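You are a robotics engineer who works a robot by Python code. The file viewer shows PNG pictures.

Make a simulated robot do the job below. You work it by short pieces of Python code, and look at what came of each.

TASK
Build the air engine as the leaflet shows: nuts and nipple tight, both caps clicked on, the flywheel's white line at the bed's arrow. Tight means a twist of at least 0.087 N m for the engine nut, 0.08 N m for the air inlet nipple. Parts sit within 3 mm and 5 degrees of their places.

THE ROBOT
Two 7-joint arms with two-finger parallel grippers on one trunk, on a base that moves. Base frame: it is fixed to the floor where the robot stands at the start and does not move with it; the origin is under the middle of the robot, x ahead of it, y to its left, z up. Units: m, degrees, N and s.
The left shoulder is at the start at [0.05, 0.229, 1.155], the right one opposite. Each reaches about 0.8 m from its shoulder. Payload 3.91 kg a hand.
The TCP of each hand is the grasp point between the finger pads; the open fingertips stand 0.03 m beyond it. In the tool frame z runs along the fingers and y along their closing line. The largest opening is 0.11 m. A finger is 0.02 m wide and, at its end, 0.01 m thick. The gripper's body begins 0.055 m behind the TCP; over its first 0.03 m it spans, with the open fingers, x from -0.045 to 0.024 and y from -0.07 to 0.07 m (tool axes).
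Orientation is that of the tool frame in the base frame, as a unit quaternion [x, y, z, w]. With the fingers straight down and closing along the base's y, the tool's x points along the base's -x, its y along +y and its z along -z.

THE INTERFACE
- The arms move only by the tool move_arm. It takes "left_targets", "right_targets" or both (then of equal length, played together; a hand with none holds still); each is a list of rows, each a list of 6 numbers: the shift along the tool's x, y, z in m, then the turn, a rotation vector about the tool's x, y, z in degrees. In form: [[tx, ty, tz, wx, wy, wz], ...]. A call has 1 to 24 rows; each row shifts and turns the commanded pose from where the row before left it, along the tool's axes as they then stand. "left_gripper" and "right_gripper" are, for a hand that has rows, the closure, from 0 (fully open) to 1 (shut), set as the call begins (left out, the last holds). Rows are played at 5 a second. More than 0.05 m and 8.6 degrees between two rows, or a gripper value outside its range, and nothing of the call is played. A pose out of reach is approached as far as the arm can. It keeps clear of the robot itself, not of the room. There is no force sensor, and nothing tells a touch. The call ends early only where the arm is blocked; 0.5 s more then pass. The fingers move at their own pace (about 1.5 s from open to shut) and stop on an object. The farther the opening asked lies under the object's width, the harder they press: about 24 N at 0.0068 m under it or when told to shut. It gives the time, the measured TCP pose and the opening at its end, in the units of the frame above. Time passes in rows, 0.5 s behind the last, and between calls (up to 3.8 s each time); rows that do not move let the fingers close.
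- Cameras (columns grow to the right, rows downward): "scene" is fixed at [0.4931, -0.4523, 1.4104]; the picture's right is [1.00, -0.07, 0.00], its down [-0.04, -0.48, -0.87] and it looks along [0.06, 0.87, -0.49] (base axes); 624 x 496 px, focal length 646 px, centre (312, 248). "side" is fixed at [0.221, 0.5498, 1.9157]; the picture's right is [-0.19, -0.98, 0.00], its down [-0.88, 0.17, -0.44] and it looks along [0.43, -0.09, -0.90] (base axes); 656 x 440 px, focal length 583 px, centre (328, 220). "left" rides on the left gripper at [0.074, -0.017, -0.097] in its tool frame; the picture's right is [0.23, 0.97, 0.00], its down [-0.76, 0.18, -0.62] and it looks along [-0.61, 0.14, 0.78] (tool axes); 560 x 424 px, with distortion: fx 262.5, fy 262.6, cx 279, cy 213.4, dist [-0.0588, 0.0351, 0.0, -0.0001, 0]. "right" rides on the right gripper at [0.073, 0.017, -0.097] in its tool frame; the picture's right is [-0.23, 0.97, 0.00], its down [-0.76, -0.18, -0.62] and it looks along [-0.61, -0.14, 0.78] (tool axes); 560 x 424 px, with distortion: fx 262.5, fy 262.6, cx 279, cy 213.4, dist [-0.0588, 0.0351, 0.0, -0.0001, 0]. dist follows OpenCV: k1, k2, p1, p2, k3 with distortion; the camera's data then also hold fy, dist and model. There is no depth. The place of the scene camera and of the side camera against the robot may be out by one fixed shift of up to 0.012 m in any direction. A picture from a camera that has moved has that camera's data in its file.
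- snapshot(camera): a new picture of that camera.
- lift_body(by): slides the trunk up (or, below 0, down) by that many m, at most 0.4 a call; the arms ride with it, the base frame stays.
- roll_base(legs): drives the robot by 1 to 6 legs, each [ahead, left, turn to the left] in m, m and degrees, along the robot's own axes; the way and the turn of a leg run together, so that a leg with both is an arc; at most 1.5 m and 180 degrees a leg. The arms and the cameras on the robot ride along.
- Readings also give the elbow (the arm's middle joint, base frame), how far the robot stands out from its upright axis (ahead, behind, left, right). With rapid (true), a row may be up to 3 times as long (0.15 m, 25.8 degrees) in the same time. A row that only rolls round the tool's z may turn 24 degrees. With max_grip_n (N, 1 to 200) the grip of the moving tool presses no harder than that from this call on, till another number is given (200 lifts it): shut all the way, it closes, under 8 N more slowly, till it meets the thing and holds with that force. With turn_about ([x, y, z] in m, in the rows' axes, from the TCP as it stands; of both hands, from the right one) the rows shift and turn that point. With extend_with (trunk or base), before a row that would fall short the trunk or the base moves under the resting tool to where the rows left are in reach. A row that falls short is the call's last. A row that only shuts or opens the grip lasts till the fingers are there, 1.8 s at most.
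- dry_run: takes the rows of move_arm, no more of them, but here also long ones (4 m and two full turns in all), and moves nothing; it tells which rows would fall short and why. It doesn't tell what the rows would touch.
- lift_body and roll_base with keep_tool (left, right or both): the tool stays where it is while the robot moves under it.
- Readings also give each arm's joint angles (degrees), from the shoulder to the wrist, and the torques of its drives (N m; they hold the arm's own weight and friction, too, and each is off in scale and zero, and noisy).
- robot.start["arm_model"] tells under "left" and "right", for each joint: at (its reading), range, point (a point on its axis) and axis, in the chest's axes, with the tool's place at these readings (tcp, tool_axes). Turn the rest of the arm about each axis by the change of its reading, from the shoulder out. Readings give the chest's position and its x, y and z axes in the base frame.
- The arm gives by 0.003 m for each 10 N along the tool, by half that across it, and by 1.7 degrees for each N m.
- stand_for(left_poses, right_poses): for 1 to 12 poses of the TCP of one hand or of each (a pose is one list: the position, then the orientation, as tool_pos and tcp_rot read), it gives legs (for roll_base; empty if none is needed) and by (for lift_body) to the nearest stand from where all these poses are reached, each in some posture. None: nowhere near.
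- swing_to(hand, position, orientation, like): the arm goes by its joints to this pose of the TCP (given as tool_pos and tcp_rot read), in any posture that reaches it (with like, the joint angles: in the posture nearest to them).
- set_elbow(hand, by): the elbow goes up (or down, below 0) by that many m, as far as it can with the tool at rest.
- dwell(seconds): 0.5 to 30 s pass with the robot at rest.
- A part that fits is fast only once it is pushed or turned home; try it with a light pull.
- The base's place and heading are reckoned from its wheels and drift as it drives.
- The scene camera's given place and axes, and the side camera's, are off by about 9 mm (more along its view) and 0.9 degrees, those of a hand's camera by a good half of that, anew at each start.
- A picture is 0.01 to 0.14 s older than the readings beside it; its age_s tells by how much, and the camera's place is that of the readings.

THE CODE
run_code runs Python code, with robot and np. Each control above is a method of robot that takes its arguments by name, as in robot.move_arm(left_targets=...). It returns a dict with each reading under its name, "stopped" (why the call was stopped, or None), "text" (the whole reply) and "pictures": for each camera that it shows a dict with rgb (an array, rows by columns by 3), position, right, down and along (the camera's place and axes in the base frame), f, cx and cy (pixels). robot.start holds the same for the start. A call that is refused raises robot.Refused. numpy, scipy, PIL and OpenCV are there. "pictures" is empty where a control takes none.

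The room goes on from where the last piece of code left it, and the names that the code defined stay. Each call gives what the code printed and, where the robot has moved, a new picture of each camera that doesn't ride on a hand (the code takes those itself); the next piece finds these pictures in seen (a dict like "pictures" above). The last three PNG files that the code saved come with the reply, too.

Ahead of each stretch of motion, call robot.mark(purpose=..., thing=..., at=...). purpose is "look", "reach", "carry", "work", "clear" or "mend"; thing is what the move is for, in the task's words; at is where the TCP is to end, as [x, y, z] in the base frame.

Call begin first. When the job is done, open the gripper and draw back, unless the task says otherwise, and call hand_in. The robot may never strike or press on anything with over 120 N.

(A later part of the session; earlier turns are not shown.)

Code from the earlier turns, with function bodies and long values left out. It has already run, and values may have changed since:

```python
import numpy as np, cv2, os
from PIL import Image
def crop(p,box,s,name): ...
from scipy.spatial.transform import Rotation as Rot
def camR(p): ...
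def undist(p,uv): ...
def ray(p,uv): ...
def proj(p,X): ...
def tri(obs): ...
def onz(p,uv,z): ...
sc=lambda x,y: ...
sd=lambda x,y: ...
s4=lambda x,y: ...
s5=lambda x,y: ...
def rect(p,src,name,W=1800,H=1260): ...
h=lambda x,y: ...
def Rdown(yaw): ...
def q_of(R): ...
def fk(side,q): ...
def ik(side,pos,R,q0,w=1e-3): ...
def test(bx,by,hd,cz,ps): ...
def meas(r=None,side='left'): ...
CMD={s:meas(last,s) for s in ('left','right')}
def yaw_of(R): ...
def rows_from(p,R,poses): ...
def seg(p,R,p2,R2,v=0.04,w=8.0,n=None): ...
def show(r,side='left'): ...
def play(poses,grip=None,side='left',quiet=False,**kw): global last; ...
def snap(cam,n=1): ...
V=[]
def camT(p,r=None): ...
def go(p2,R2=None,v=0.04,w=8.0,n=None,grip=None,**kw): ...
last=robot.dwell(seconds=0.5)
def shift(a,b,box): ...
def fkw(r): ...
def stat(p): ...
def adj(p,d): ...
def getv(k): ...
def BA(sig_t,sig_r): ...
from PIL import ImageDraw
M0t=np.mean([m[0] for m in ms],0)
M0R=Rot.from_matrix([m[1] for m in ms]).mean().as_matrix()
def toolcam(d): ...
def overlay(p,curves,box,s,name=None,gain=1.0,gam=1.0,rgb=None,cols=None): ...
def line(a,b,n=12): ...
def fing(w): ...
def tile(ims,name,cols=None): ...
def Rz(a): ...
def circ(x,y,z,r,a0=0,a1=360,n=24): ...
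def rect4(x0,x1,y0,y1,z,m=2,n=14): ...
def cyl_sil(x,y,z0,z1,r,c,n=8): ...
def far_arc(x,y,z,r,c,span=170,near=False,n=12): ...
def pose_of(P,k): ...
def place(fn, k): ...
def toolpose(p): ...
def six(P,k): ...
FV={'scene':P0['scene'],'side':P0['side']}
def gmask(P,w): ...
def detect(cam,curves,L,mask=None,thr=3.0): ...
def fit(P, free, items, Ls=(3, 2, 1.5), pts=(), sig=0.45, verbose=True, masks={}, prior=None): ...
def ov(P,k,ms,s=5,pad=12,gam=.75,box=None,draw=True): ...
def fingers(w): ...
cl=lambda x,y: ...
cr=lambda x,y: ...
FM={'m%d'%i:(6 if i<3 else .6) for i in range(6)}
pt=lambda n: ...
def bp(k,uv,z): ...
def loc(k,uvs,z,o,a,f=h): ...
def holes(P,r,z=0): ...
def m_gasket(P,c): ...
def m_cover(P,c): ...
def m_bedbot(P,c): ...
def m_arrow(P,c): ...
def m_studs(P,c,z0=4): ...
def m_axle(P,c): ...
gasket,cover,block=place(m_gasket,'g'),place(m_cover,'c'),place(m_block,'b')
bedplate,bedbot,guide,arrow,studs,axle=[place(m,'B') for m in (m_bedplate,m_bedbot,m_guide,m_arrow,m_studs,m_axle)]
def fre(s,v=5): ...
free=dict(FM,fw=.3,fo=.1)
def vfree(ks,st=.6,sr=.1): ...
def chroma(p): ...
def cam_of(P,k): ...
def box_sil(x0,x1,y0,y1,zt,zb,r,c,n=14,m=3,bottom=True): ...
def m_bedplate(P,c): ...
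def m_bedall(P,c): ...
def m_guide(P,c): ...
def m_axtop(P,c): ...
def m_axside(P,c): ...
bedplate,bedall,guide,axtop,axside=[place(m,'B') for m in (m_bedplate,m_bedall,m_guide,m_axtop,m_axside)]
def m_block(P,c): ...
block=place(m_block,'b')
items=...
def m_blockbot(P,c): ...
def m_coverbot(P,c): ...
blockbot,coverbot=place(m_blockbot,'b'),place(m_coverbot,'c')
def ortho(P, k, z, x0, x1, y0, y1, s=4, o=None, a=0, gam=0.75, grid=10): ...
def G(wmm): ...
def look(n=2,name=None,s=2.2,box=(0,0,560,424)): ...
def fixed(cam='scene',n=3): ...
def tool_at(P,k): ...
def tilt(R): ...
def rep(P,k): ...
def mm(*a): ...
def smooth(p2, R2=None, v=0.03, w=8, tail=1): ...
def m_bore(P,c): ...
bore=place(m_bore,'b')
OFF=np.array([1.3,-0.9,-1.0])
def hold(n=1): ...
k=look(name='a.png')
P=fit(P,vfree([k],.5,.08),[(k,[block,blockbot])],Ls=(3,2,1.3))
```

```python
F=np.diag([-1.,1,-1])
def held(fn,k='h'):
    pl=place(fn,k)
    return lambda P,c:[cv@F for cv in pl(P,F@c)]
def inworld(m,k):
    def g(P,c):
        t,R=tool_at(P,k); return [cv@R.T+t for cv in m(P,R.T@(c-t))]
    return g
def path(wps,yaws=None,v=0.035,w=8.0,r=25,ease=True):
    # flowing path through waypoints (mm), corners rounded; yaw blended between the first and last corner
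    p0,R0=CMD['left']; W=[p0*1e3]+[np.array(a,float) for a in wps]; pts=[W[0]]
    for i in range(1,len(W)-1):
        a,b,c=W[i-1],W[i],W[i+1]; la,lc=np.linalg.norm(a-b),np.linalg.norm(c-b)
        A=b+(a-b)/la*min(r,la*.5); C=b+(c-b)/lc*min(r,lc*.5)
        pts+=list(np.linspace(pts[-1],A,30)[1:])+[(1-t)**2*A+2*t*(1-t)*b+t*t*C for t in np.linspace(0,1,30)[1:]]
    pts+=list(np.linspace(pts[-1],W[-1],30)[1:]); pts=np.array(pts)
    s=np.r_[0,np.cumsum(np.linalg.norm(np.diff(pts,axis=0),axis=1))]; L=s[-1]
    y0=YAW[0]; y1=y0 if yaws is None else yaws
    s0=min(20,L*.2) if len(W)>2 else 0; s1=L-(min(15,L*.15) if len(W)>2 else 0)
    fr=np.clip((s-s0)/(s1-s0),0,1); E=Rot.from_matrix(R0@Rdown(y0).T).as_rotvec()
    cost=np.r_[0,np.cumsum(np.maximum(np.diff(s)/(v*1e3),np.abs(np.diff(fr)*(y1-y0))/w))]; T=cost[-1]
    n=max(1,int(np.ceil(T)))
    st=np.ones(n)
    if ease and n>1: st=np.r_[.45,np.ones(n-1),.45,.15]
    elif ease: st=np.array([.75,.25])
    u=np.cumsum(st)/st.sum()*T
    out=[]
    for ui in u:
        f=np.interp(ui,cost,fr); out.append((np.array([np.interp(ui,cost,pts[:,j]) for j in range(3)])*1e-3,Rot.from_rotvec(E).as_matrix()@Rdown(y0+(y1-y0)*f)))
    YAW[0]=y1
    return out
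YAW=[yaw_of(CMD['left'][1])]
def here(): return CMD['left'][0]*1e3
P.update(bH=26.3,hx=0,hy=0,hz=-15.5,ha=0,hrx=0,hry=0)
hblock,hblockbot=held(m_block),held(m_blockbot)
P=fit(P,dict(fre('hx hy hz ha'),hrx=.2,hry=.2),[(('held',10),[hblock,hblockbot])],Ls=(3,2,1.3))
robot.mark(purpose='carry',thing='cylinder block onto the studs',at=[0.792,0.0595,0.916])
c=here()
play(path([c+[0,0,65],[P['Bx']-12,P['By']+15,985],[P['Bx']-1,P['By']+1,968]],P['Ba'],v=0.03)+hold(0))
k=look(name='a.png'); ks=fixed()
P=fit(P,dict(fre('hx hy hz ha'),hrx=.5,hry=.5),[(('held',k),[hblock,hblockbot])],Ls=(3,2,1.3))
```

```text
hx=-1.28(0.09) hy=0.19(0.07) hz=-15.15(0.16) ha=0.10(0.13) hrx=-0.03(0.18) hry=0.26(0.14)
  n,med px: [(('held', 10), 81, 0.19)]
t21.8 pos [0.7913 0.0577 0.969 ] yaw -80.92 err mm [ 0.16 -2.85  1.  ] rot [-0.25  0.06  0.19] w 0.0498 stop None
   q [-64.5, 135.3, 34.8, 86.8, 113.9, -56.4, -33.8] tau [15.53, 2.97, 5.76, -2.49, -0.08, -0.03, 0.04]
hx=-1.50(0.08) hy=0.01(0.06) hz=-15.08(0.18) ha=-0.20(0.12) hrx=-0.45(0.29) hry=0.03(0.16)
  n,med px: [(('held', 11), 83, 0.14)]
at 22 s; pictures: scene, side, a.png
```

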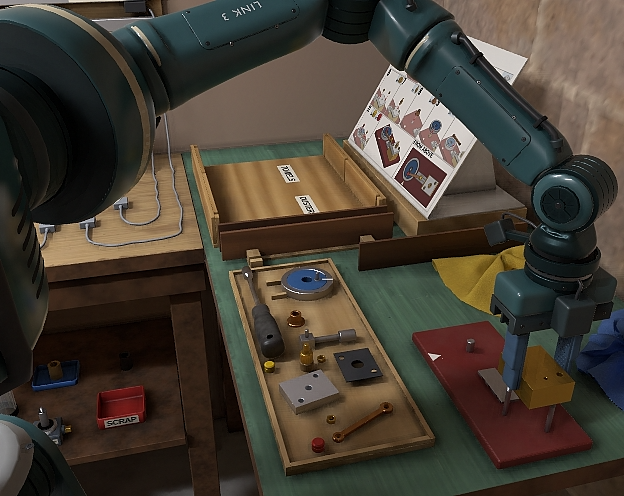

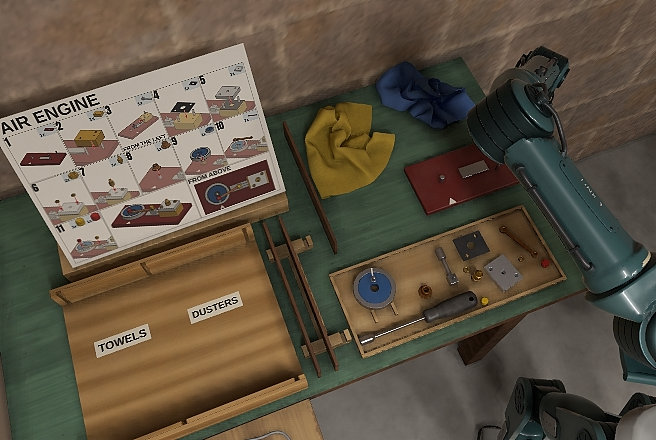

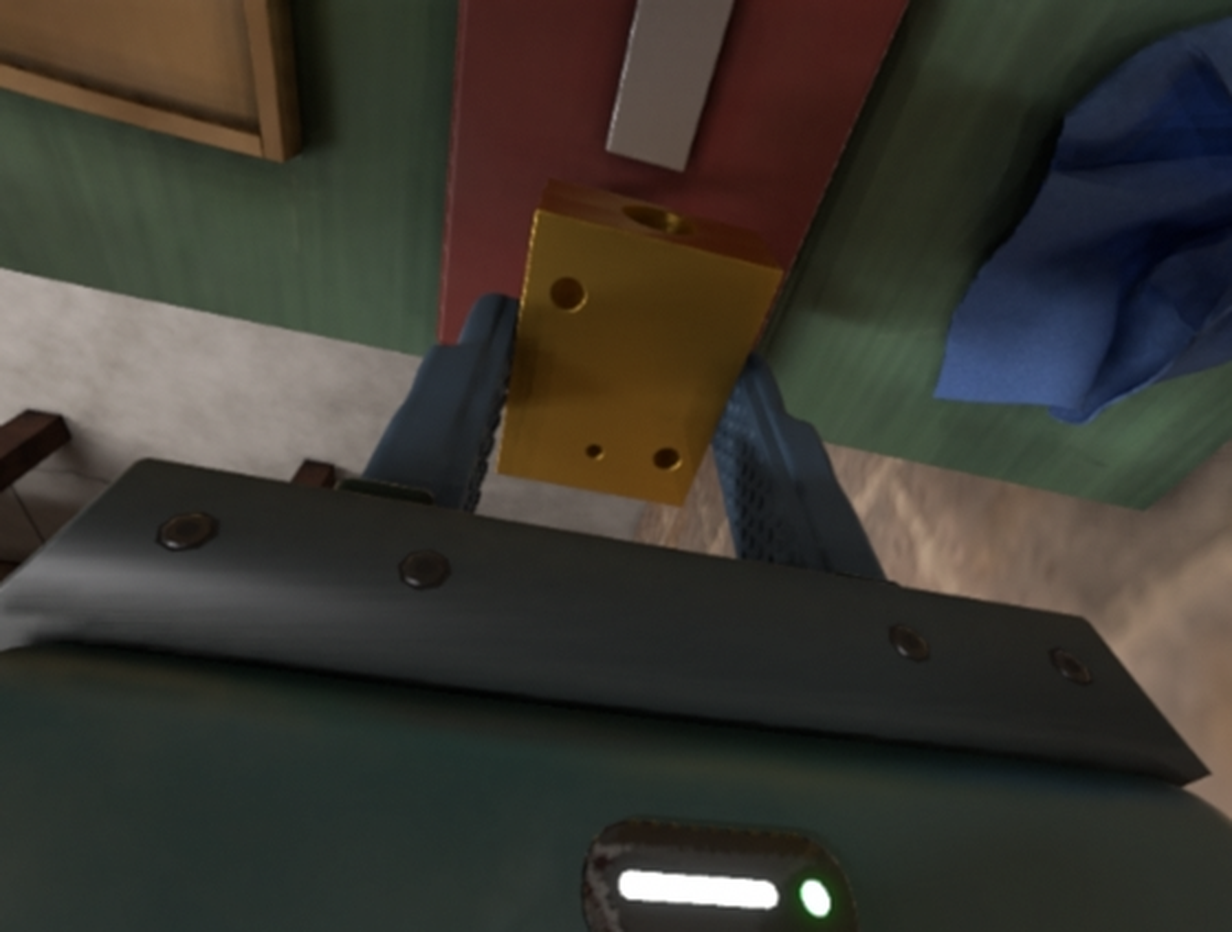

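```python
def hullmask(P,k,X,dil=2):
    c=cam_of(P,k); m=np.zeros(c['rgb'].shape[:2],np.uint8)
    cv2.fillConvexPoly(m,cv2.convexHull(np.int32(np.round(proj(c,np.array(X)*1e-3)))),1)
    return cv2.dilate(m,np.ones((2*dil+1,2*dil+1),np.uint8))
def pts_of(P,ms,k): 
    c=cam_of(P,k)['position']*1e3
    return np.concatenate([cv for m in ms for cv in m(P,c)])
def boxpts(x0,x1,y0,y1,z0,z1): return np.array([[x,y,z] for x in(x0,x1) for y in(y0,y1) for z in(z0,z1)],float)
def fingmask(P,kc,kv,dil=1):
    t,R=tool_at(P,kv); w=V[kv]['w']*1e3; m=0
    for s in(-1,1):
        for z0,z1,th in((-60,10,15),(0,30,10)): m=m|hullmask(P,kc,boxpts(-10,10,s*w/2,s*(w/2+th),z0,z1)@R.T+t,dil)
    return m|hullmask(P,kc,boxpts(-45,24,-70,70,-120,-55)@R.T+t,dil)
def nearfing(P,kc,kv,sides):
    t,R=tool_at(P,kv); w=V[kv]['w']*1e3; m=0
    for s in sides:
        for z0,z1,th in((-60,10,15),(0,30,10)): m=m|hullmask(P,kc,boxpts(-10,10,s*w/2,s*(w/2+th),z0,z1)@R.T+t,1)
    return m|hullmask(P,kc,boxpts(-45,24,-70,70,-120,-55)@R.T+t,1)
def m_bbox(P,c): return [boxpts(P['b0'],P['b1'],-25,25,0,-P['bH'])]
def m_guidetop(P,c): return rect4(P['G0'],P['G1'],-P['GW']/2+.2,P['GW']/2-.2,P['GH'])
def m_blockvert(P,c):
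    cs=[np.array([x,y]) for x in(P['b0'],P['b1']) for y in(-P['bW']/2,P['bW']/2)]
    an=[np.arctan2(*(Rz(-np.degrees(np.arctan2(-c[1],-c[0])))[:2,:2]@(q-c[:2]))[::-1]) for q in cs]
    return [line(np.r_[cs[i],-2],np.r_[cs[i],-P['bH']+2],8) for i in(np.argmin(an),np.argmax(an))]
def relB(P,k,key='h',off=(0,0,0)):
    t,R=tool_at(P,k); th,Rh=pose_of(P,key); X=t+R@F@(th+Rh@np.array(off,float)); Rw=R@F@Rh; tb,Rb=pose_of(P,'B')
    rv=Rot.from_matrix(Rb.T@Rw).as_euler('xyz',degrees=True)
    return Rb.T@(X-tb),rv
hb=[hblock,hblockbot]; wb=[inworld(m,k) for m in hb+[held(m_blockvert)]]
MASK={k:hullmask(P,k,pts_of(P,[inworld(held(m_bbox),k)],k)),ks:nearfing(P,ks,k,[-1])}
it2=[(k,[bedplate,guide]),(('held',k),hb),(('held',10),hb),(ks,wb)]
fr2=dict(fre('hx hy hz ha'),hrx=.3,hry=.3,**vfree([k],.5,.08))
Q=fit(P,fr2,it2,masks=MASK,prior=dict(hrx=0,hry=0)); rep(Q,k); print(relB(Q,k,off=(0,0,-26)))
items+=[(9,[block,blockbot]),(('f',9),[fingers(V[9]['w'])])]; free.update(vfree([9],.5,.08)); free['bH']=1
items[5]=('scene',items[5][1]+[blockbot])
Q=fit(Q,dict(free,**fr2),items+it2,Ls=(1.8,1.3),masks=MASK,prior=dict({k:0 for k in FM},hrx=0,hry=0)); rep(Q,k); print(relB(Q,k,off=(0,0,-26)))
tile([ov(Q,k,[bedplate,guide]+wb,s=4,box=(180,0,400,240)),ov(Q,ks,wb+[studs],s=8,box=(480,330,590,450))],'a.png')
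```

```text
hx=-1.44(0.05) hy=0.05(0.05) hz=-15.13(0.11) ha=-0.13(0.09) hrx=-0.22(0.17) hry=0.03(0.11) v11_0=0.88(0.22) v11_1=-0.64(0.24) v11_2=0.31(0.13) v11_3=0.02(0.06) v11_4=0.06(0.07) v11_5=0.05(0.06)
  n,med px: [(11, 36, 0.29), (('held', 11), 85, 0.2), (('held', 10), 81, 0.28), ('scene_3', 81, 0.15)]
view 11 tool [792.35  58.96 968.24] yaw -80.92 tilt [-0.15 -0.08] | -cmd [ 1.22 -1.58  0.24] [-0.15 -0.08  0.19] | raw [-0.6 -0.1  0.6] read [-1.1 -1.3  0.8] fk [-1.5 -0.3  0.9]
(array([-0.7327,  0.1159, 52.7875]), array([-0.1629, -0.1321,  0.0647]))
m0=-2.61(0.17) m1=6.11(0.14) m2=3.27(0.20) m3=-0.53(0.06) m4=0.60(0.06) m5=-0.46(0.03) fw=19.24(0.06) fo=0.24(0.07) gL=57.97(0.13) gW=48.02(0.11) gh=3.53(0.05) gc=7.97(0.05) cL=58.43(0.13) cW=48.20(0.13) ch=3.17(0.06) cc=3.98(0.08) b0=-32.76(0.07) b1=32.78(0.07) bW=49.86(0.09) bh=3.28(0.03) B0=-194.06(0.31) B1=44.43(0.17) BW=114.94(0.44) G0=-92.86(0.17) G1=-33.16(0.26) GW=23.65(0.27) GH=3.90(0.29) Ax=-136.81(0.17) Aw=7.91(0.18) At=-40.58(0.32) sH=44.79(0.31) sr=2.99(0.05) aH=15.20(0.24) ar=5.08(0.07) gx=619.21(0.28) gy=179.82(0.28) gz=875.43(0.39) ga=-81.21(0.12) cx=552.63(0.30) cy=138.00(0.31) cz=877.67(0.41) ca=21.66(0.14) bx=603.32(0.30) by=293.44(0.30) bz=892.47(0.39) ba=-80.80(0.10) Bx=791.70(0.35) By=59.47(0.32) Bz=875.19(0.42) Ba=-81.06(0.08) scene0=3.62(1.22) side0=2.53(2.81) scene1=21.23(1.19) side1=-0.59(2.97) scene2=-2.46(0.77) side2=11.92(1.92) scene3=0.81(0.08) side3=0.61(0.15) scene4=1.32(0.08) side4=0.39(0.14) scene5=0.47(0.08) side5=0.77(0.09) v0_0=-0.34(0.47) v0_1=-0.13(0.48) v0_2=-0.08(0.40) v0_3=0.04(0.06) v0_4=0.07(0.06) v0_5=-0.11(0.05) v1_0=0.54(0.40) v1_1=-0.08(0.43) v1_2=-0.26(0.33) v1_3=0.00(0.07) v1_4=0.02(0.06) v1_5=0.01(0.05) v4_0=-1.09(0.38) v4_1=0.05(0.39) v4_2=-0.99(0.32) v4_3=-0.03(0.08) v4_4=-0.10(0.07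) v4_5=-0.04(0.06) v5_0=-0.19(0.38) v5_1=-0.16(0.37) v5_2=0.07(0.28) v5_3=-0.01(0.07) v5_4=-0.03(0.07) v5_5=0.05(0.06) v6_0=0.44(0.38) v6_1=-0.08(0.40) v6_2=-0.07(0.36) v6_3=-0.00(0.08) v6_4=-0.05(0.07) v6_5=0.07(0.07) Br=2.40(0.59) v9_0=0.24(0.32) v9_1=-0.20(0.33) v9_2=-0.09(0.31) v9_3=-0.02(0.07) v9_4=0.01(0.07) v9_5=0.01(0.07) bH=25.87(0.17) hx=-1.75(0.13) hy=-0.06(0.06) hz=-14.63(0.25) ha=0.05(0.10) hrx=0.03(0.18) hry=0.14(0.12) v11_0=0.57(0.36) v11_1=-0.46(0.34) v11_2=0.27(0.34) v11_3=0.02(0.07) v11_4=0.03(0.07) v11_5=0.03(0.07)
  n,med px: [(0, 374, 0.14), (1, 282, 0.09), (4, 108, 0.08), (5, 300, 0.14), (6, 198, 0.22), ('scene', 435, 0.16), ('side', 373, 0.13), (7, 72, 0.16), (8, 72, 0.18), ('scene_c', 71, 0.18), (('f', 0), 88, 0.1), (('f', 1), 88, 0.05), (('f', 4), 88, 0.07), (9, 100, 0.16), (('f', 9), 73, 0.21), (11, 36, 0.09), (('held', 11), 84, 0.13), (('held', 10), 81, 0.13), ('scene_3', 81, 0.12)]
view 11 tool [792.05  58.7  968.4 ] yaw -80.92 tilt [-0.17 -0.05] | -cmd [ 0.92 -1.85  0.4 ] [-0.17 -0.05  0.19] | raw [-0.3  0.1  0.4] read [-0.8 -1.   0.6] fk [-1.2 -0.   0.8]
(array([-0.8719,  0.1992, 52.5769]), array([ 0.0559, -0.0381,  0.1896]))
at 22 s; pictures: a.png
```

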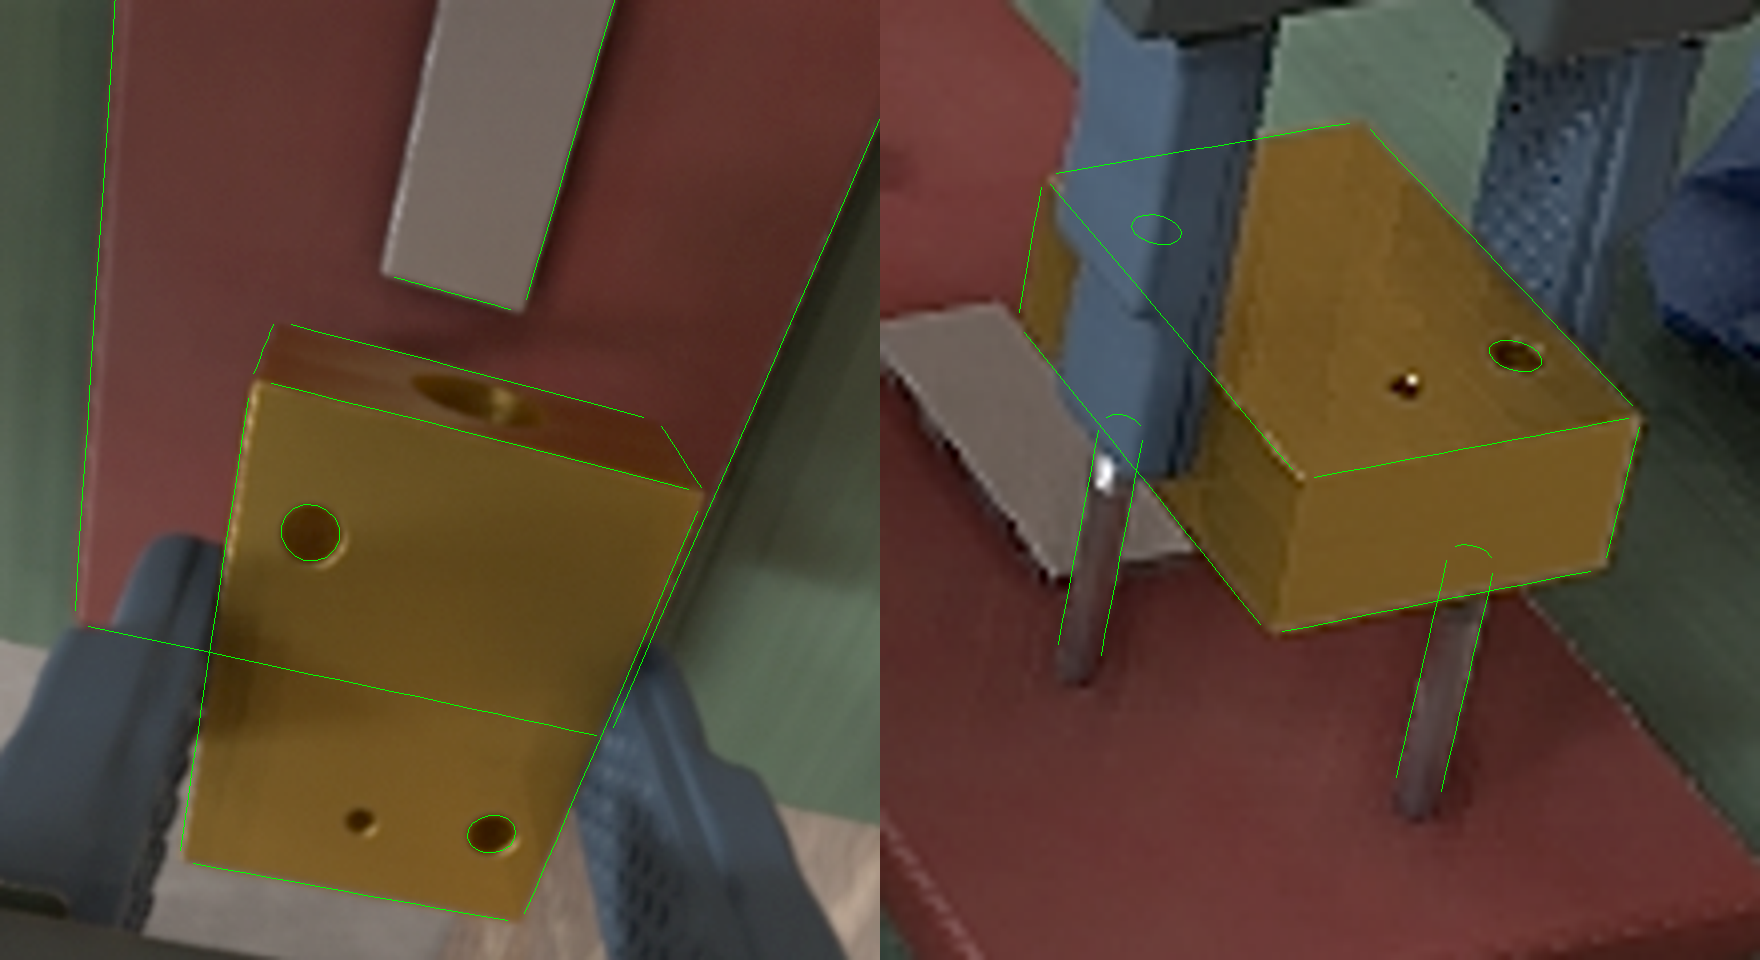

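```python
P=Q; items+=[(k,[bedplate,guide])]; free.update(vfree([k],.5,.08)); GM={k:MASK[k]}
def Bv(*d): return Rz(P['Ba'])@np.array(d,float)
def nudge(d,dyaw=0,n=None,v=0.01,grip=None,extra=0,**kw):
    p,R=CMD['left']; YAW[0]+=dyaw
    ps=seg(p,R,p+np.array(d,float)*1e-3,Rz(dyaw)@R,v=v,w=8,n=n)
    return play(ps+[ps[-1]]*extra,grip=grip,**kw)
nudge(Bv(.87,-.2,-6),-.12,n=2)
def chk_block():
    global P,k,ks,wb
    k=look(); ks=fixed(); wb=[inworld(m,k) for m in hb+[held(m_blockvert)]]
    M={k:hullmask(P,k,pts_of(P,[inworld(held(m_bbox),k)],k)),ks:nearfing(P,ks,k,[-1])}
    P=fit(P,dict(fre('hx hy hz ha',1),hrx=.5,hry=.5,**vfree([k],.5,.08)),[(k,[bedplate,guide]),(('held',k),hb),(ks,wb)],masks=M,Ls=(2.5,1.5,1.3)); rep(P,k); print(relB(P,k,off=(0,0,-26)))
chk_block()
```

```text
t22.7 pos [0.7899 0.0585 0.9619] yaw -81.40 err mm [-1.17 -1.16 -0.1 ] rot [-0.09  0.07 -0.17] w 0.0498 stop None
   q [-65.4, 135.4, 34.8, 86.7, 113.6, -55.7, -34.1] tau [15.24, 3.84, 5.95, -2.49, -0.08, 0.09, -0.02]
hx=-1.75(0.07) hy=-0.07(0.05) hz=-14.66(0.15) ha=0.04(0.11) hrx=0.11(0.22) hry=0.18(0.14) v12_0=0.73(0.21) v12_1=0.21(0.23) v12_2=0.63(0.16) v12_3=-0.00(0.06) v12_4=0.02(0.07) v12_5=-0.00(0.06)
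  n,med px: [(12, 38, 0.13), (('held', 12), 84, 0.11), ('scene_4', 79, 0.09)]
view 12 tool [791.1   58.6  961.51] yaw -81.37 tilt [-0.15  0.01] | -cmd [ 0.02 -1.06 -0.49] [-0.15  0.01 -0.14] | raw [-0.7  0.6  0.3] read [-1.2 -0.1  0.4] fk [-1.4  0.2  0.9]
(array([-0.9629, -0.7665, 45.6515]), array([ 0.0709,  0.0305, -0.2683]))
at 23 s; pictures: scene, side
```

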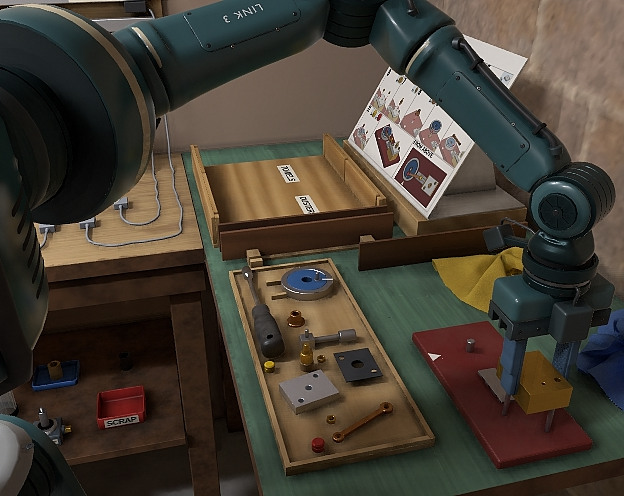

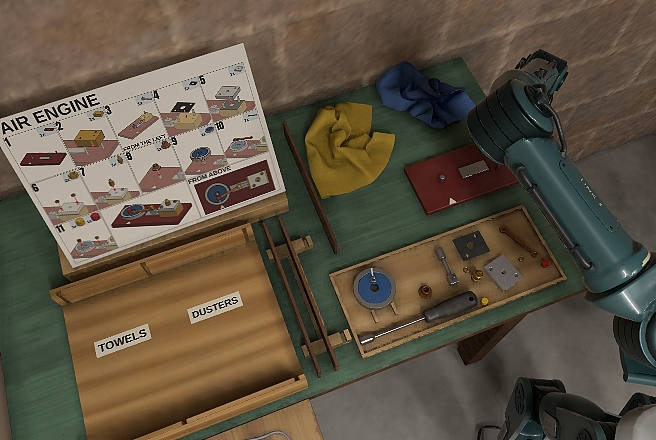

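```python
k2=look(); print(shift(V[k],V[k2],(200,5,400,80)))
nudge(Bv(.96,.77,0),.2,n=1,extra=1)
chk_block()
```

```text
[ 0.0044 -0.0184]
t23.2 pos [0.793  0.0574 0.962 ] yaw -81.40 err mm [ 1.02 -1.43  0.  ] rot [-0.09  0.07 -0.37] w 0.0498 stop None
   q [-65.6, 135.6, 35.0, 86.3, 113.8, -55.8, -34.3] tau [14.98, 3.62, 6.06, -2.86, -0.01, -0.05, -0.03]
hx=-1.81(0.07) hy=-0.09(0.05) hz=-14.54(0.14) ha=0.01(0.10) hrx=0.04(0.21) hry=0.22(0.14) v14_0=-0.20(0.22) v14_1=-0.16(0.23) v14_2=-0.40(0.16) v14_3=0.02(0.06) v14_4=-0.06(0.07) v14_5=-0.01(0.06)
  n,med px: [(14, 37, 0.15), (('held', 14), 85, 0.1), ('scene_5', 82, 0.11)]
view 14 tool [792.48  57.77 962.04] yaw -81.38 tilt [-0.18  0.05] | -cmd [ 0.5  -1.06  0.04] [-0.18  0.04 -0.35] | raw [ 0.4 -0.1 -0.3] read [ 0.5 -0.4 -0. ] fk [-1.4 -0.1  0.5]
(array([ 0.0129,  0.3994, 46.3084]), array([-0.0332,  0.0492, -0.3128]))
at 23 s; pictures: scene, side
```

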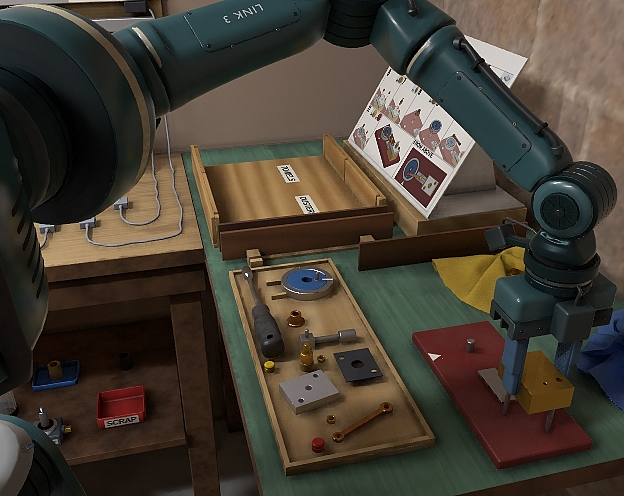

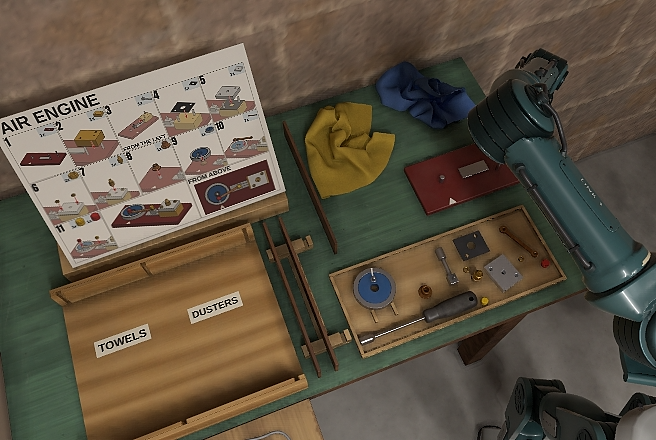

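```python
nudge([0,0,-6],.15,n=3)
chk_block()
```

```text
t24.1 pos [0.7908 0.0582 0.9561] yaw -80.92 err mm [-1.18 -0.63  0.1 ] rot [-0.25  0.06 -0.04] w 0.0498 stop None
   q [-66.5, 135.8, 34.9, 86.0, 113.7, -55.1, -33.8] tau [15.45, 3.54, 5.89, -2.67, -0.25, 0.08, 0.0]
hx=-1.79(0.07) hy=-0.08(0.05) hz=-14.58(0.14) ha=0.02(0.11) hrx=0.02(0.22) hry=0.22(0.14) v15_0=0.34(0.21) v15_1=0.05(0.22) v15_2=0.41(0.15) v15_3=-0.01(0.07) v15_4=-0.01(0.07) v15_5=-0.01(0.06)
  n,med px: [(15, 37, 0.11), (('held', 15), 84, 0.13), ('scene_6', 79, 0.12)]
view 15 tool [792.13  57.9  955.66] yaw -80.84 tilt [-0.27  0.1 ] | -cmd [ 0.15 -0.93 -0.34] [-0.27  0.1   0.04] | raw [0.5 0.  0.1] read [-1.3  0.3  0.4] fk [-1.7  0.2  0.1]
(array([-0.0907,  0.0052, 39.8709]), array([-0.1195, -0.0294,  0.2408]))
at 24 s; pictures: scene, side
```

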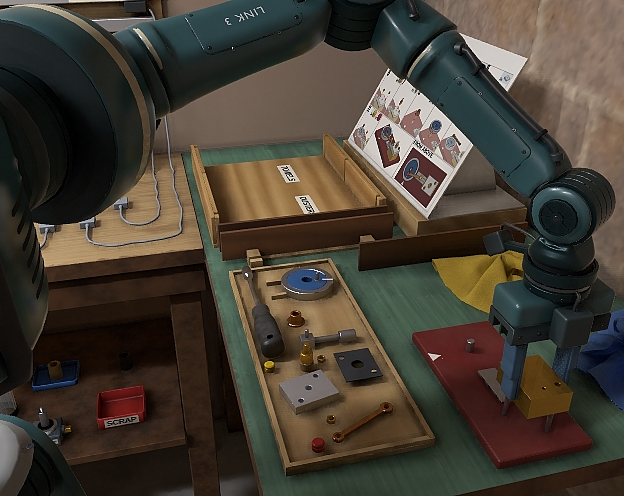

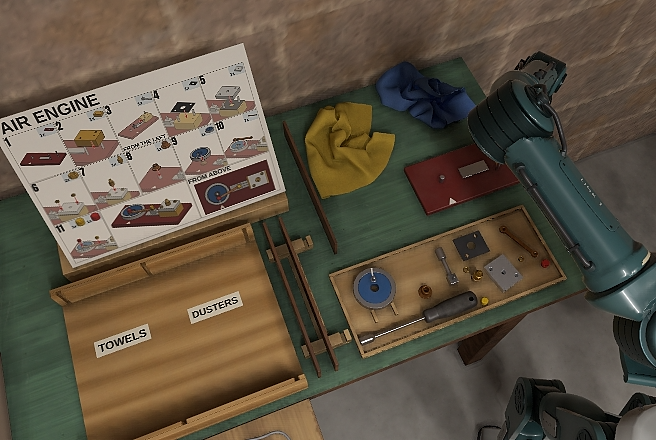

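```python
ps=path([here()+[0,0,-40.3]],YAW[0]-.1,v=0.005)
print(robot.dry_run(left_targets=rows_from(*CMD['left'],ps))['text'])
play(ps)
chk_block()
tile([ov(P,k,[bedplate,guide]+wb,s=4,box=(180,0,400,240),draw=False),ov(P,ks,wb+[studs],s=8,box=(470,340,590,460),draw=False)],'a.png')
```

```text
every row is in reach
t26.6 pos [0.7917 0.0571 0.9171] yaw -81.08 err mm [-0.28 -1.73  1.4 ] rot [-0.24 -0.1  -0.1 ] w 0.0498 stop None
   q [-66.6, 145.4, 20.7, 83.6, 127.8, -42.2, -40.4] tau [14.63, 1.56, 3.06, -3.06, -0.29, -0.35, -0.02]
hx=-1.93(0.08) hy=-0.12(0.07) hz=-14.36(0.17) ha=0.10(0.12) hrx=0.26(0.24) hry=0.22(0.16) v16_0=-0.52(0.20) v16_1=-0.63(0.24) v16_2=-0.32(0.15) v16_3=0.03(0.07) v16_4=-0.04(0.07) v16_5=-0.06(0.07)
  n,med px: [(16, 23, 0.15), (('held', 16), 81, 0.21), ('scene_7', 81, 0.17)]
view 16 tool [791.6   57.65 916.62] yaw -80.97 tilt [-0.25 -0.09] | -cmd [-0.38 -1.18  0.92] [-0.25 -0.09  0.01] | raw [ 1.6 -0.4 -0.1] read [ 0.1 -0.5  0.5] fk [ 0.3  0.4 -0.5]
(array([-0.0659, -0.3439,  1.0577]), array([ 0.3111, -0.0348,  0.191 ]))
at 27 s; pictures: scene, side, a.png
```

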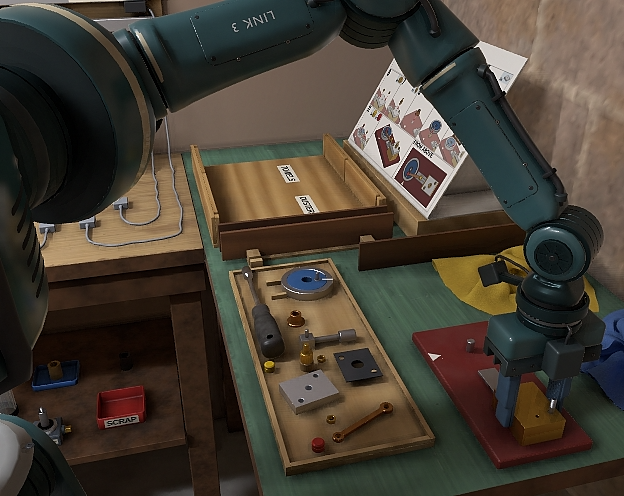

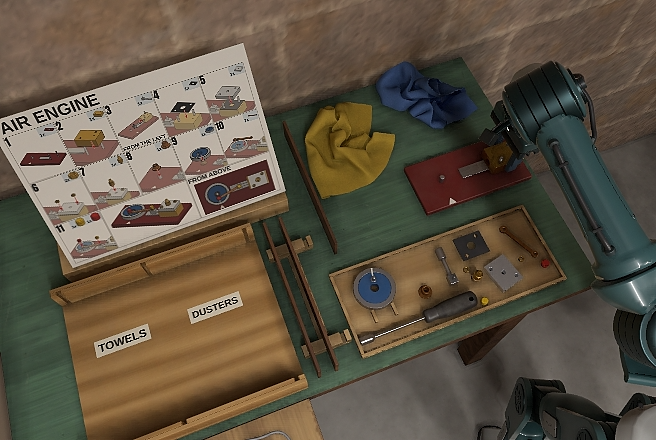

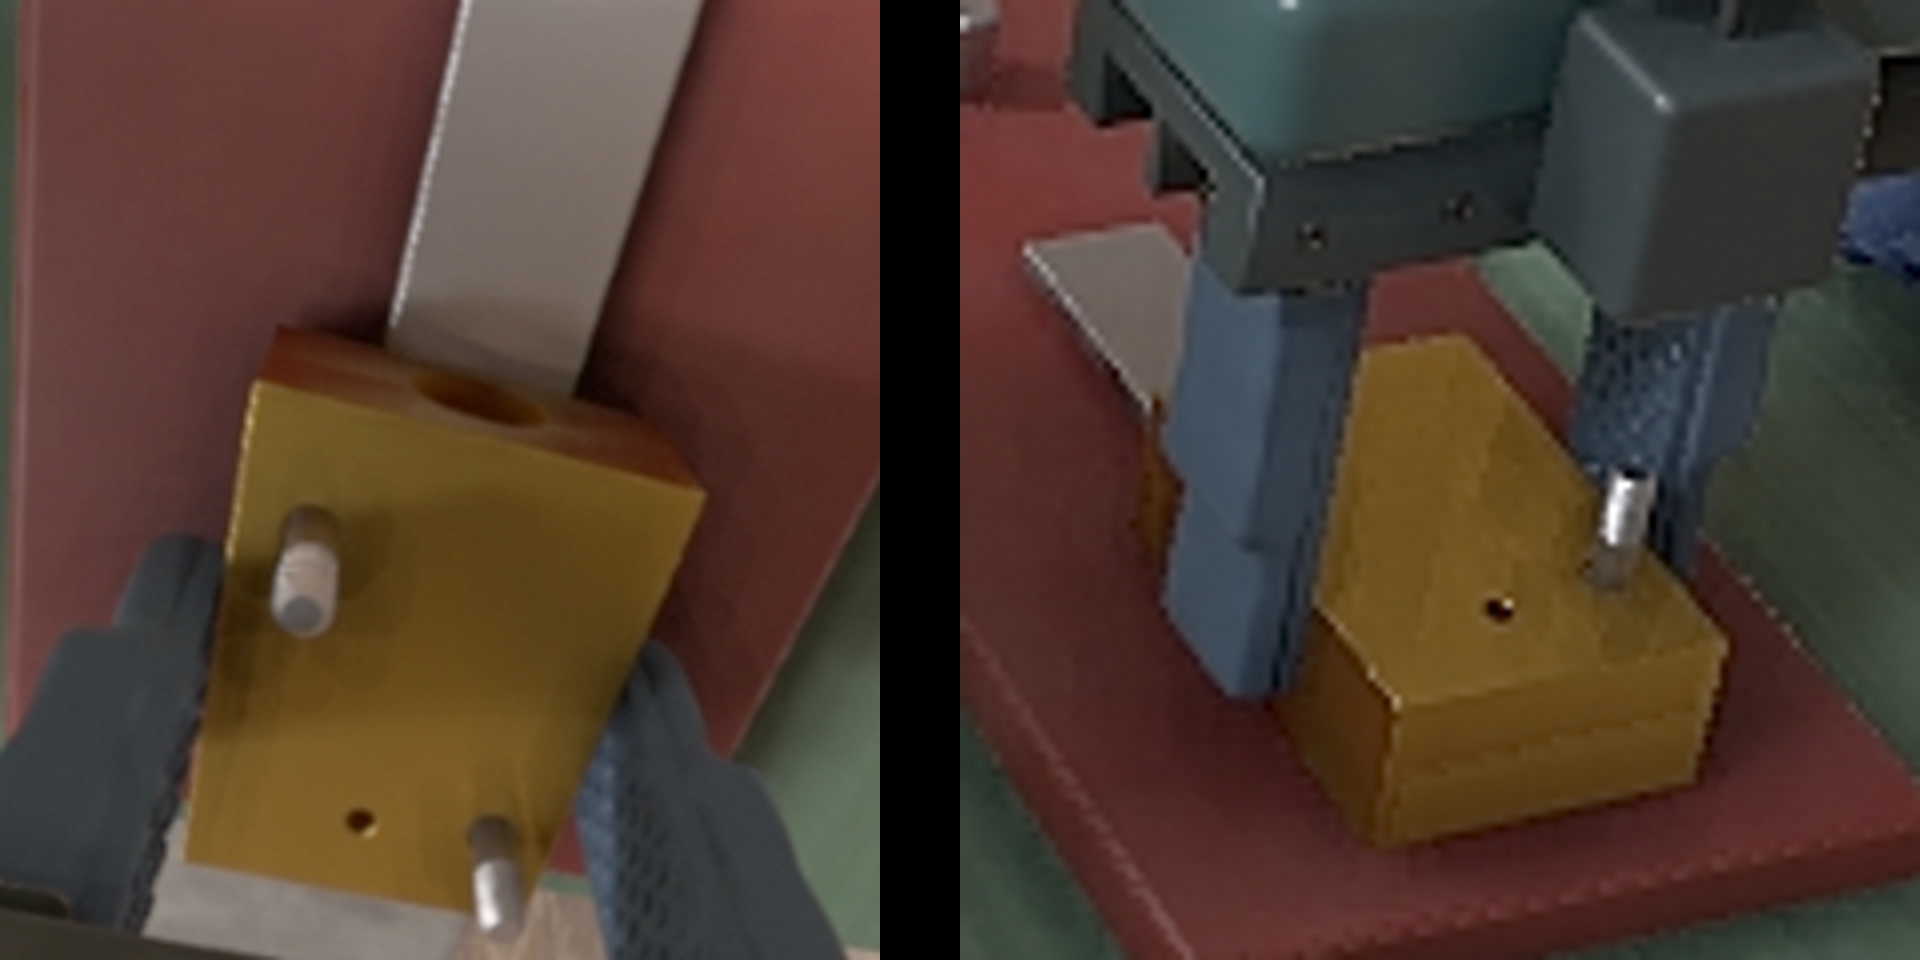

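```python
k0=k
nudge([0,0,-1.5],n=1,extra=1)
chk_block()
print(shift(V[k0],V[k],(180,5,400,70)))
def swivel_range(pos,R,cz,base=(0.2009,-0.0814),hd=-21.2):
    Rb=Rz(hd); out=[]
    rng=np.random.default_rng(0)
    for i in range(40):
        q0=np.array([rng.uniform(-66,170),rng.uniform(0,147),rng.uniform(-147,147),90,rng.uniform(-160,160),rng.uniform(-100,0),0])
        q,e=ik('left',Rb.T@(np.array(pos)-[*base,cz]),Rb.T@R,q0,w=1e-2)
        if e<.5: out.append(np.r_[q,fk('left',q)[2][3][2]+cz])
    out=np.array(out); return out[np.argsort(out[:,7])]
for cz in (1.2346,1.155):
    o=swivel_range([0.810,0.046,0.944],Rdown(-81),cz); print(cz); print(np.round(o[o[:,1]>90],2)[[0,-1]] if (o[:,1]>90).any() else None); print(np.round(o[o[:,1]<90],2)[[0,-1]])
```

```text
t27.1 pos [0.7914 0.0576 0.9149] yaw -81.08 err mm [-0.58 -1.23  0.7 ] rot [-0.07 -0.09 -0.1 ] w 0.0498 stop None
   q [-66.3, 146.5, 19.3, 83.5, 129.7, -41.3, -41.3] tau [14.16, 2.6, 3.43, -2.9, 0.06, -0.5, -0.07]
hx=-1.81(0.08) hy=-0.07(0.07) hz=-14.62(0.17) ha=0.14(0.12) hrx=0.48(0.25) hry=-0.03(0.16) v17_0=0.61(0.19) v17_1=-0.01(0.23) v17_2=-0.13(0.15) v17_3=-0.00(0.07) v17_4=0.04(0.07) v17_5=-0.04(0.06)
  n,med px: [(17, 22, 0.1), (('held', 17), 81, 0.19), ('scene_8', 75, 0.21)]
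view 17 tool [791.6   57.88 914.98] yaw -80.94 tilt [-0.11 -0.05] | -cmd [-0.38 -0.95  0.78] [-0.11 -0.05  0.04] | raw [-1.  -0.4 -0.1] read [-0.2 -0.3 -0.1] fk [-0.2 -0.4  0.2]
(array([-0.1574, -0.1818, -0.8315]), array([ 0.512 , -0.1485,  0.2554]))
[0.0272 1.5007]
1.2346
None
[[  39.24   27.51  -14.16   79.43   33.01 -113.    -51.76    1.03]
 [ 109.87   -9.86  145.     79.43   51.66   48.46   75.76    1.32]]
1.155
[[-64.   134.38  44.21  82.53 112.88 -67.52 -34.78   1.24]
 [-54.73 145.    23.18  82.55 -48.73  56.38 137.33   1.29]]
[[  53.93   41.18  -34.08   82.53   57.23 -113.    -38.62    1.03]
 [ 120.55  -10.55  145.     82.53   44.49   54.44   79.06    1.3 ]]
at 27 s; pictures: scene, side
```

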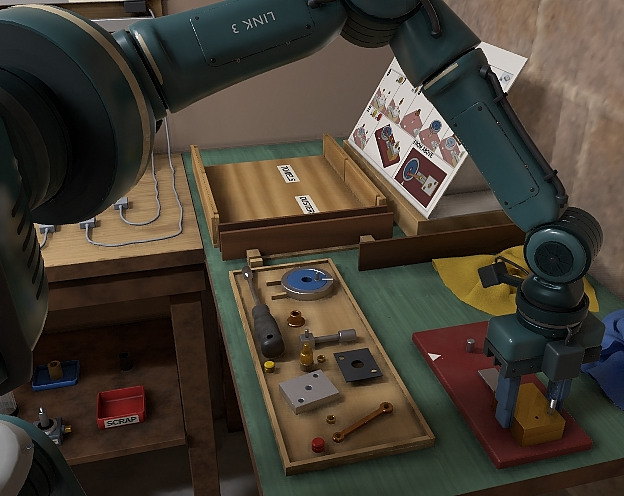

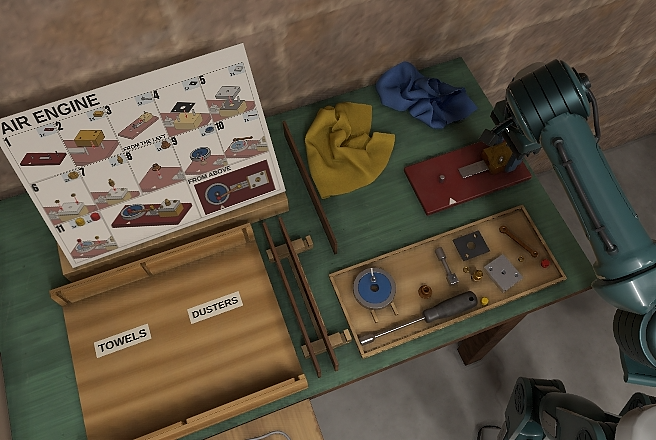

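```python
def hcyl_sil(x0,x1,r,c,z=0,n=8):
    d=np.array([0-c[1],z-c[2]]);D=np.linalg.norm(d);d/=D;t=np.array([-d[1],d[0]]);k=r/D
    return [line(np.r_[x0,np.array([0,z])+r*(s*t*np.sqrt(1-k*k)-d*k)],np.r_[x1,np.array([0,z])+r*(s*t*np.sqrt(1-k*k)-d*k)],n) for s in(-1,1)]
def xarc(x,r,c,span=150,n=8):
    a0=np.arctan2(c[2],c[1]); a=a0+np.radians(np.linspace(-span/2,span/2,n)); return np.stack([np.full(n,float(x)),r*np.cos(a),r*np.sin(a)],1)
def m_phead(P,c): return hcyl_sil(P['ph0']+2,P['ph1']-2,P['phr'],c)+[xarc(P['ph1'],P['phr']-.4,c if c[0]<P['ph1'] else c*[1,-1,-1]),xarc(P['ph0'],P['phr']-.4,c if c[0]>P['ph0'] else c*[1,-1,-1],span=150 if c[0]>P['ph0'] else 60)][:2 if c[0]>P['ph0'] else 1]
def m_prod(P,c): return hcyl_sil(P['pL']/2+8,P['ph0']-6,P['prr'],c,n=10)
def m_pcross(P,c): return box_sil(-P['pL']/2,P['pL']/2,-P['pW']/2,P['pW']/2,P['pT'],-P['pB'],.5,c,n=6,m=2)
def m_ppin(P,c): return cyl_sil(0,0,P['pT']+2,P['ppH']-1,P['ppr'],c,n=4)+[far_arc(0,0,P['ppH'],P['ppr']-.3,c,140,n=5)]
def m_piston(P,c): return m_phead(P,c)+m_prod(P,c)+m_pcross(P,c)+m_ppin(P,c)
piston=place(m_piston,'p')
FV['scene_p']=FV['scene_8']; FV['side_p']=seen['side']
print(tri([(cam_of(P,6),h(480,365)),(cam_of(P,'scene'),sc(337,316)),(cam_of(P,'side'),sd(669,786))]))
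P.update(px=560,py=239,pz=873.5,pa=6,ph0=45,ph1=67,phr=7,prr=3.3,pL=17,pW=16,pT=9,pB=7.3,ppH=19,ppr=2.5)
tile([ov(P,k_,[piston],s=700,pad=8) for k_ in (6,9,5,'scene_p','side_p',0)],'a.png',3)
```

```text
(array([0.5589, 0.2368, 0.8913]), [array([-0.3, -0.5]), array([-0.1,  0.1]), array([ 0.1, -0.3])])
at 27 s; pictures: none, as the robot has not moved
```

View /workdir/runs/start0/a.png

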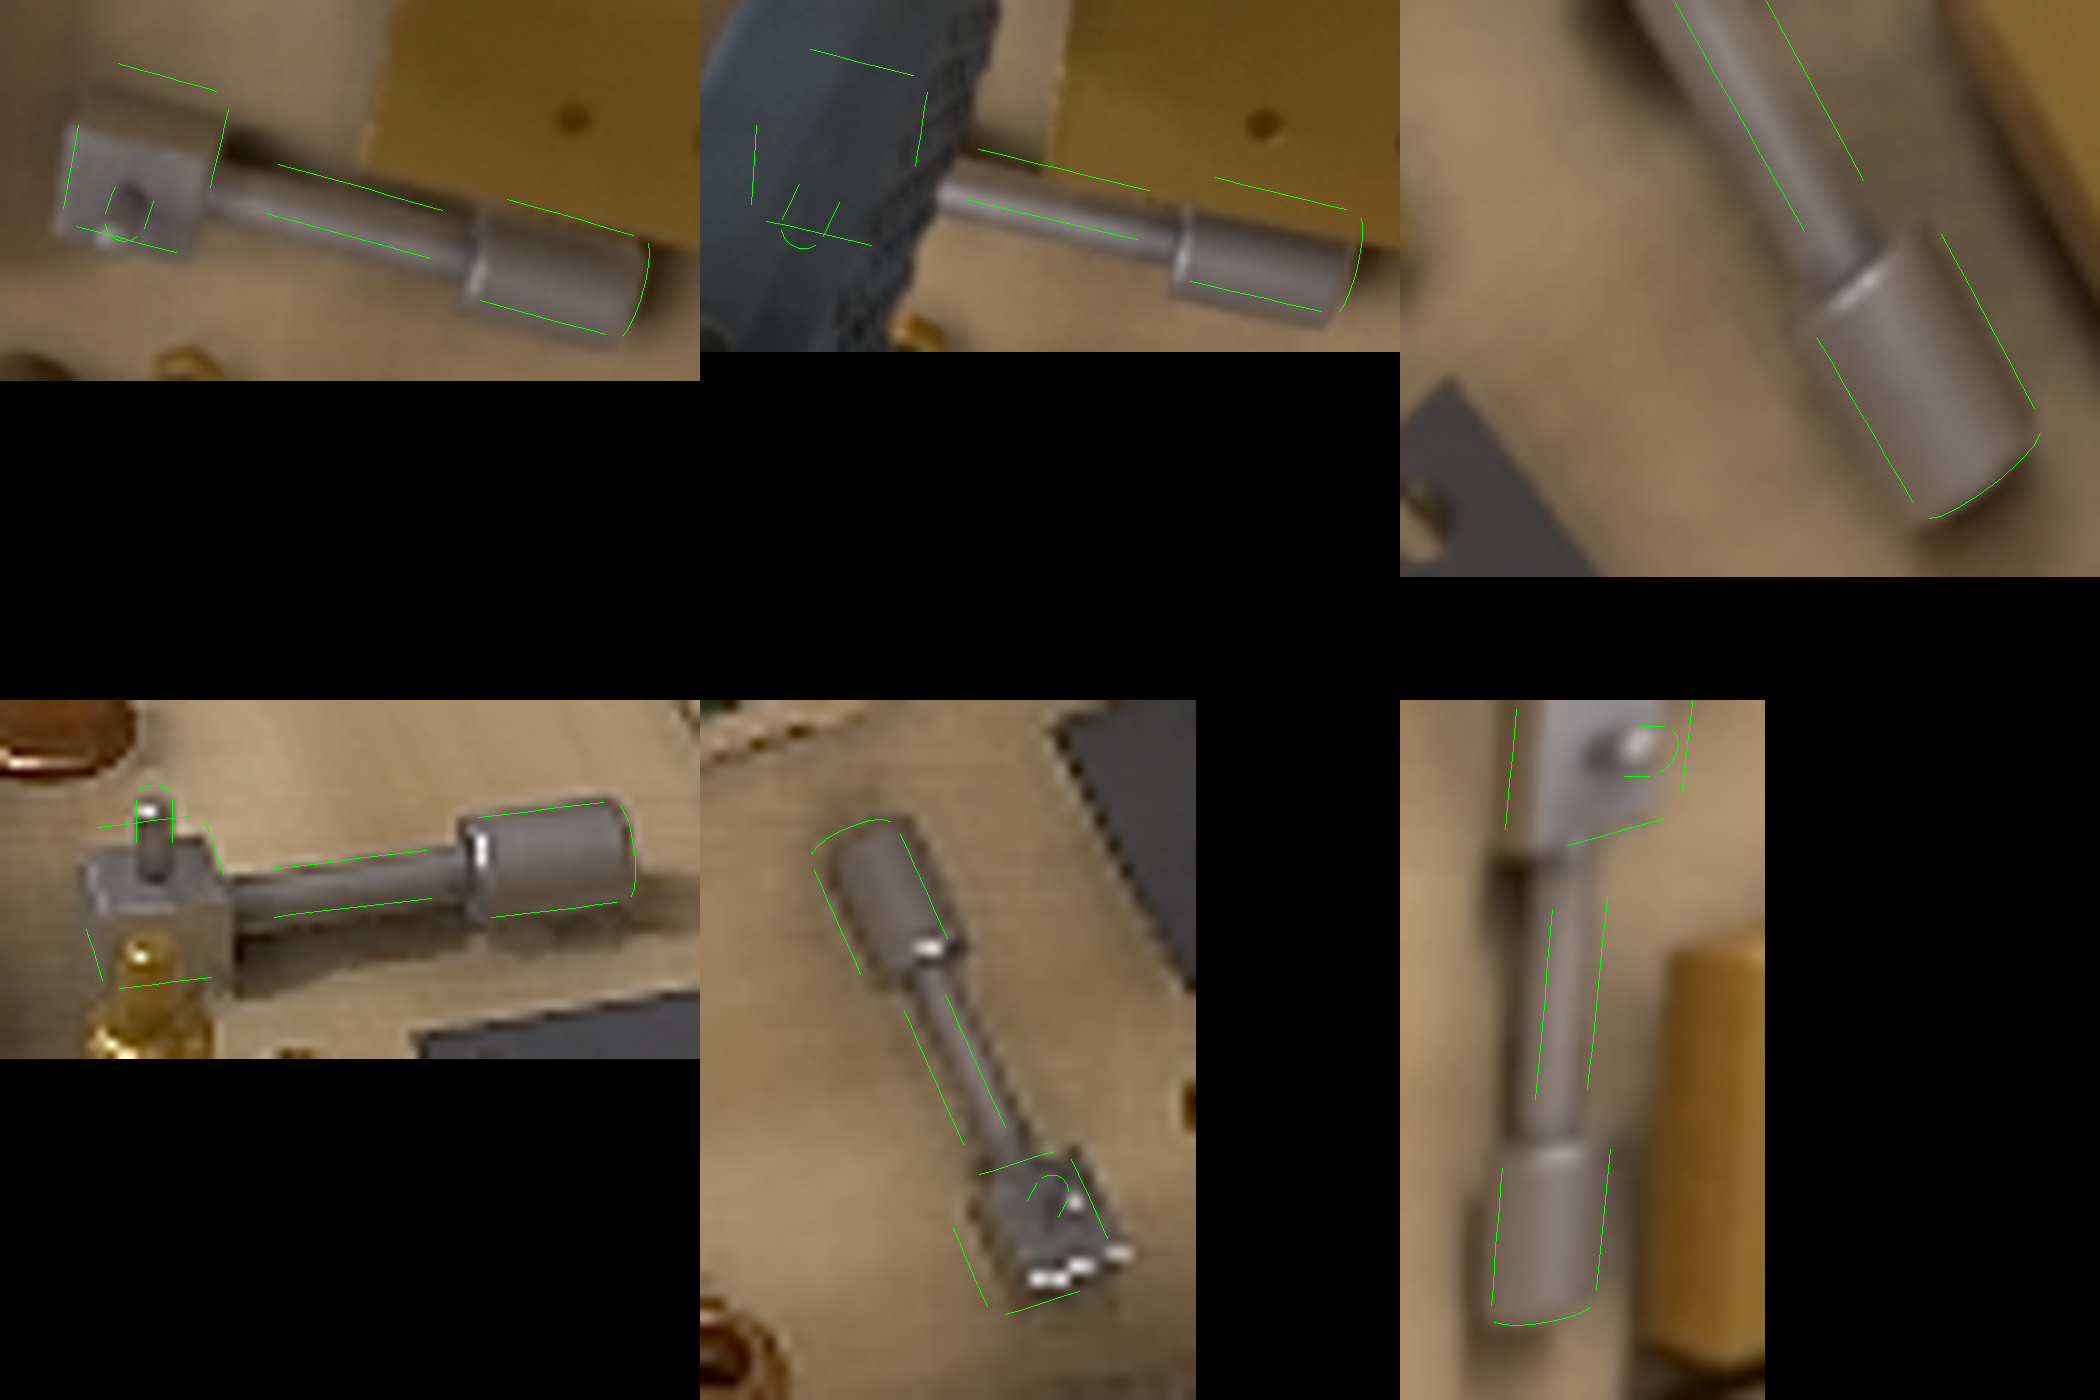

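```python
robot.mark(purpose='clear',thing='cylinder block',at=[0.792,0.058,0.975])
play(hold(2),grip=G(62),quiet=True)
c=here()
ps=path([c+[0,0,70],[680,160,1030],[552,236,1035]],6,v=0.035)
play(ps[:3],quiet=True)
robot.mark(purpose='reach',thing='piston',at=[0.5595,0.237,0.90])
play(ps[3:],grip=G(30))
z0=last['chest position'][2]
last=robot.lift_body(by=-0.07)
print(last['chest position'],z0)
CMD['left']=(CMD['left'][0]+[0,0,-0.07],CMD['left'][1]); show(last)
k=look(name='a.png'); ks=fixed()
```

```text
t32.2 pos [0.5527 0.2334 1.0349] yaw 5.84 err mm [ 0.7 -2.6 -0.1] rot [-0.11 -0.01 -0.16] w 0.0299 stop None
   q [14.5, 135.8, -47.9, 138.6, 108.3, -42.1, 41.7] tau [1.76, 8.66, 3.12, -1.49, -0.04, -0.03, -0.06]
[0.2007, -0.0816, 1.1642] 1.2338
t33.6 pos [0.553  0.2343 0.9653] yaw 5.84 err mm [ 1.  -1.7  0.3] rot [-0.11 -0.01 -0.16] w 0.0299 stop None
   q [14.6, 135.6, -47.7, 138.5, 108.2, -42.5, 41.7] tau [1.99, 8.04, 2.58, -1.46, -0.16, 0.15, 0.02]
at 34 s; pictures: scene, side, a.png
```

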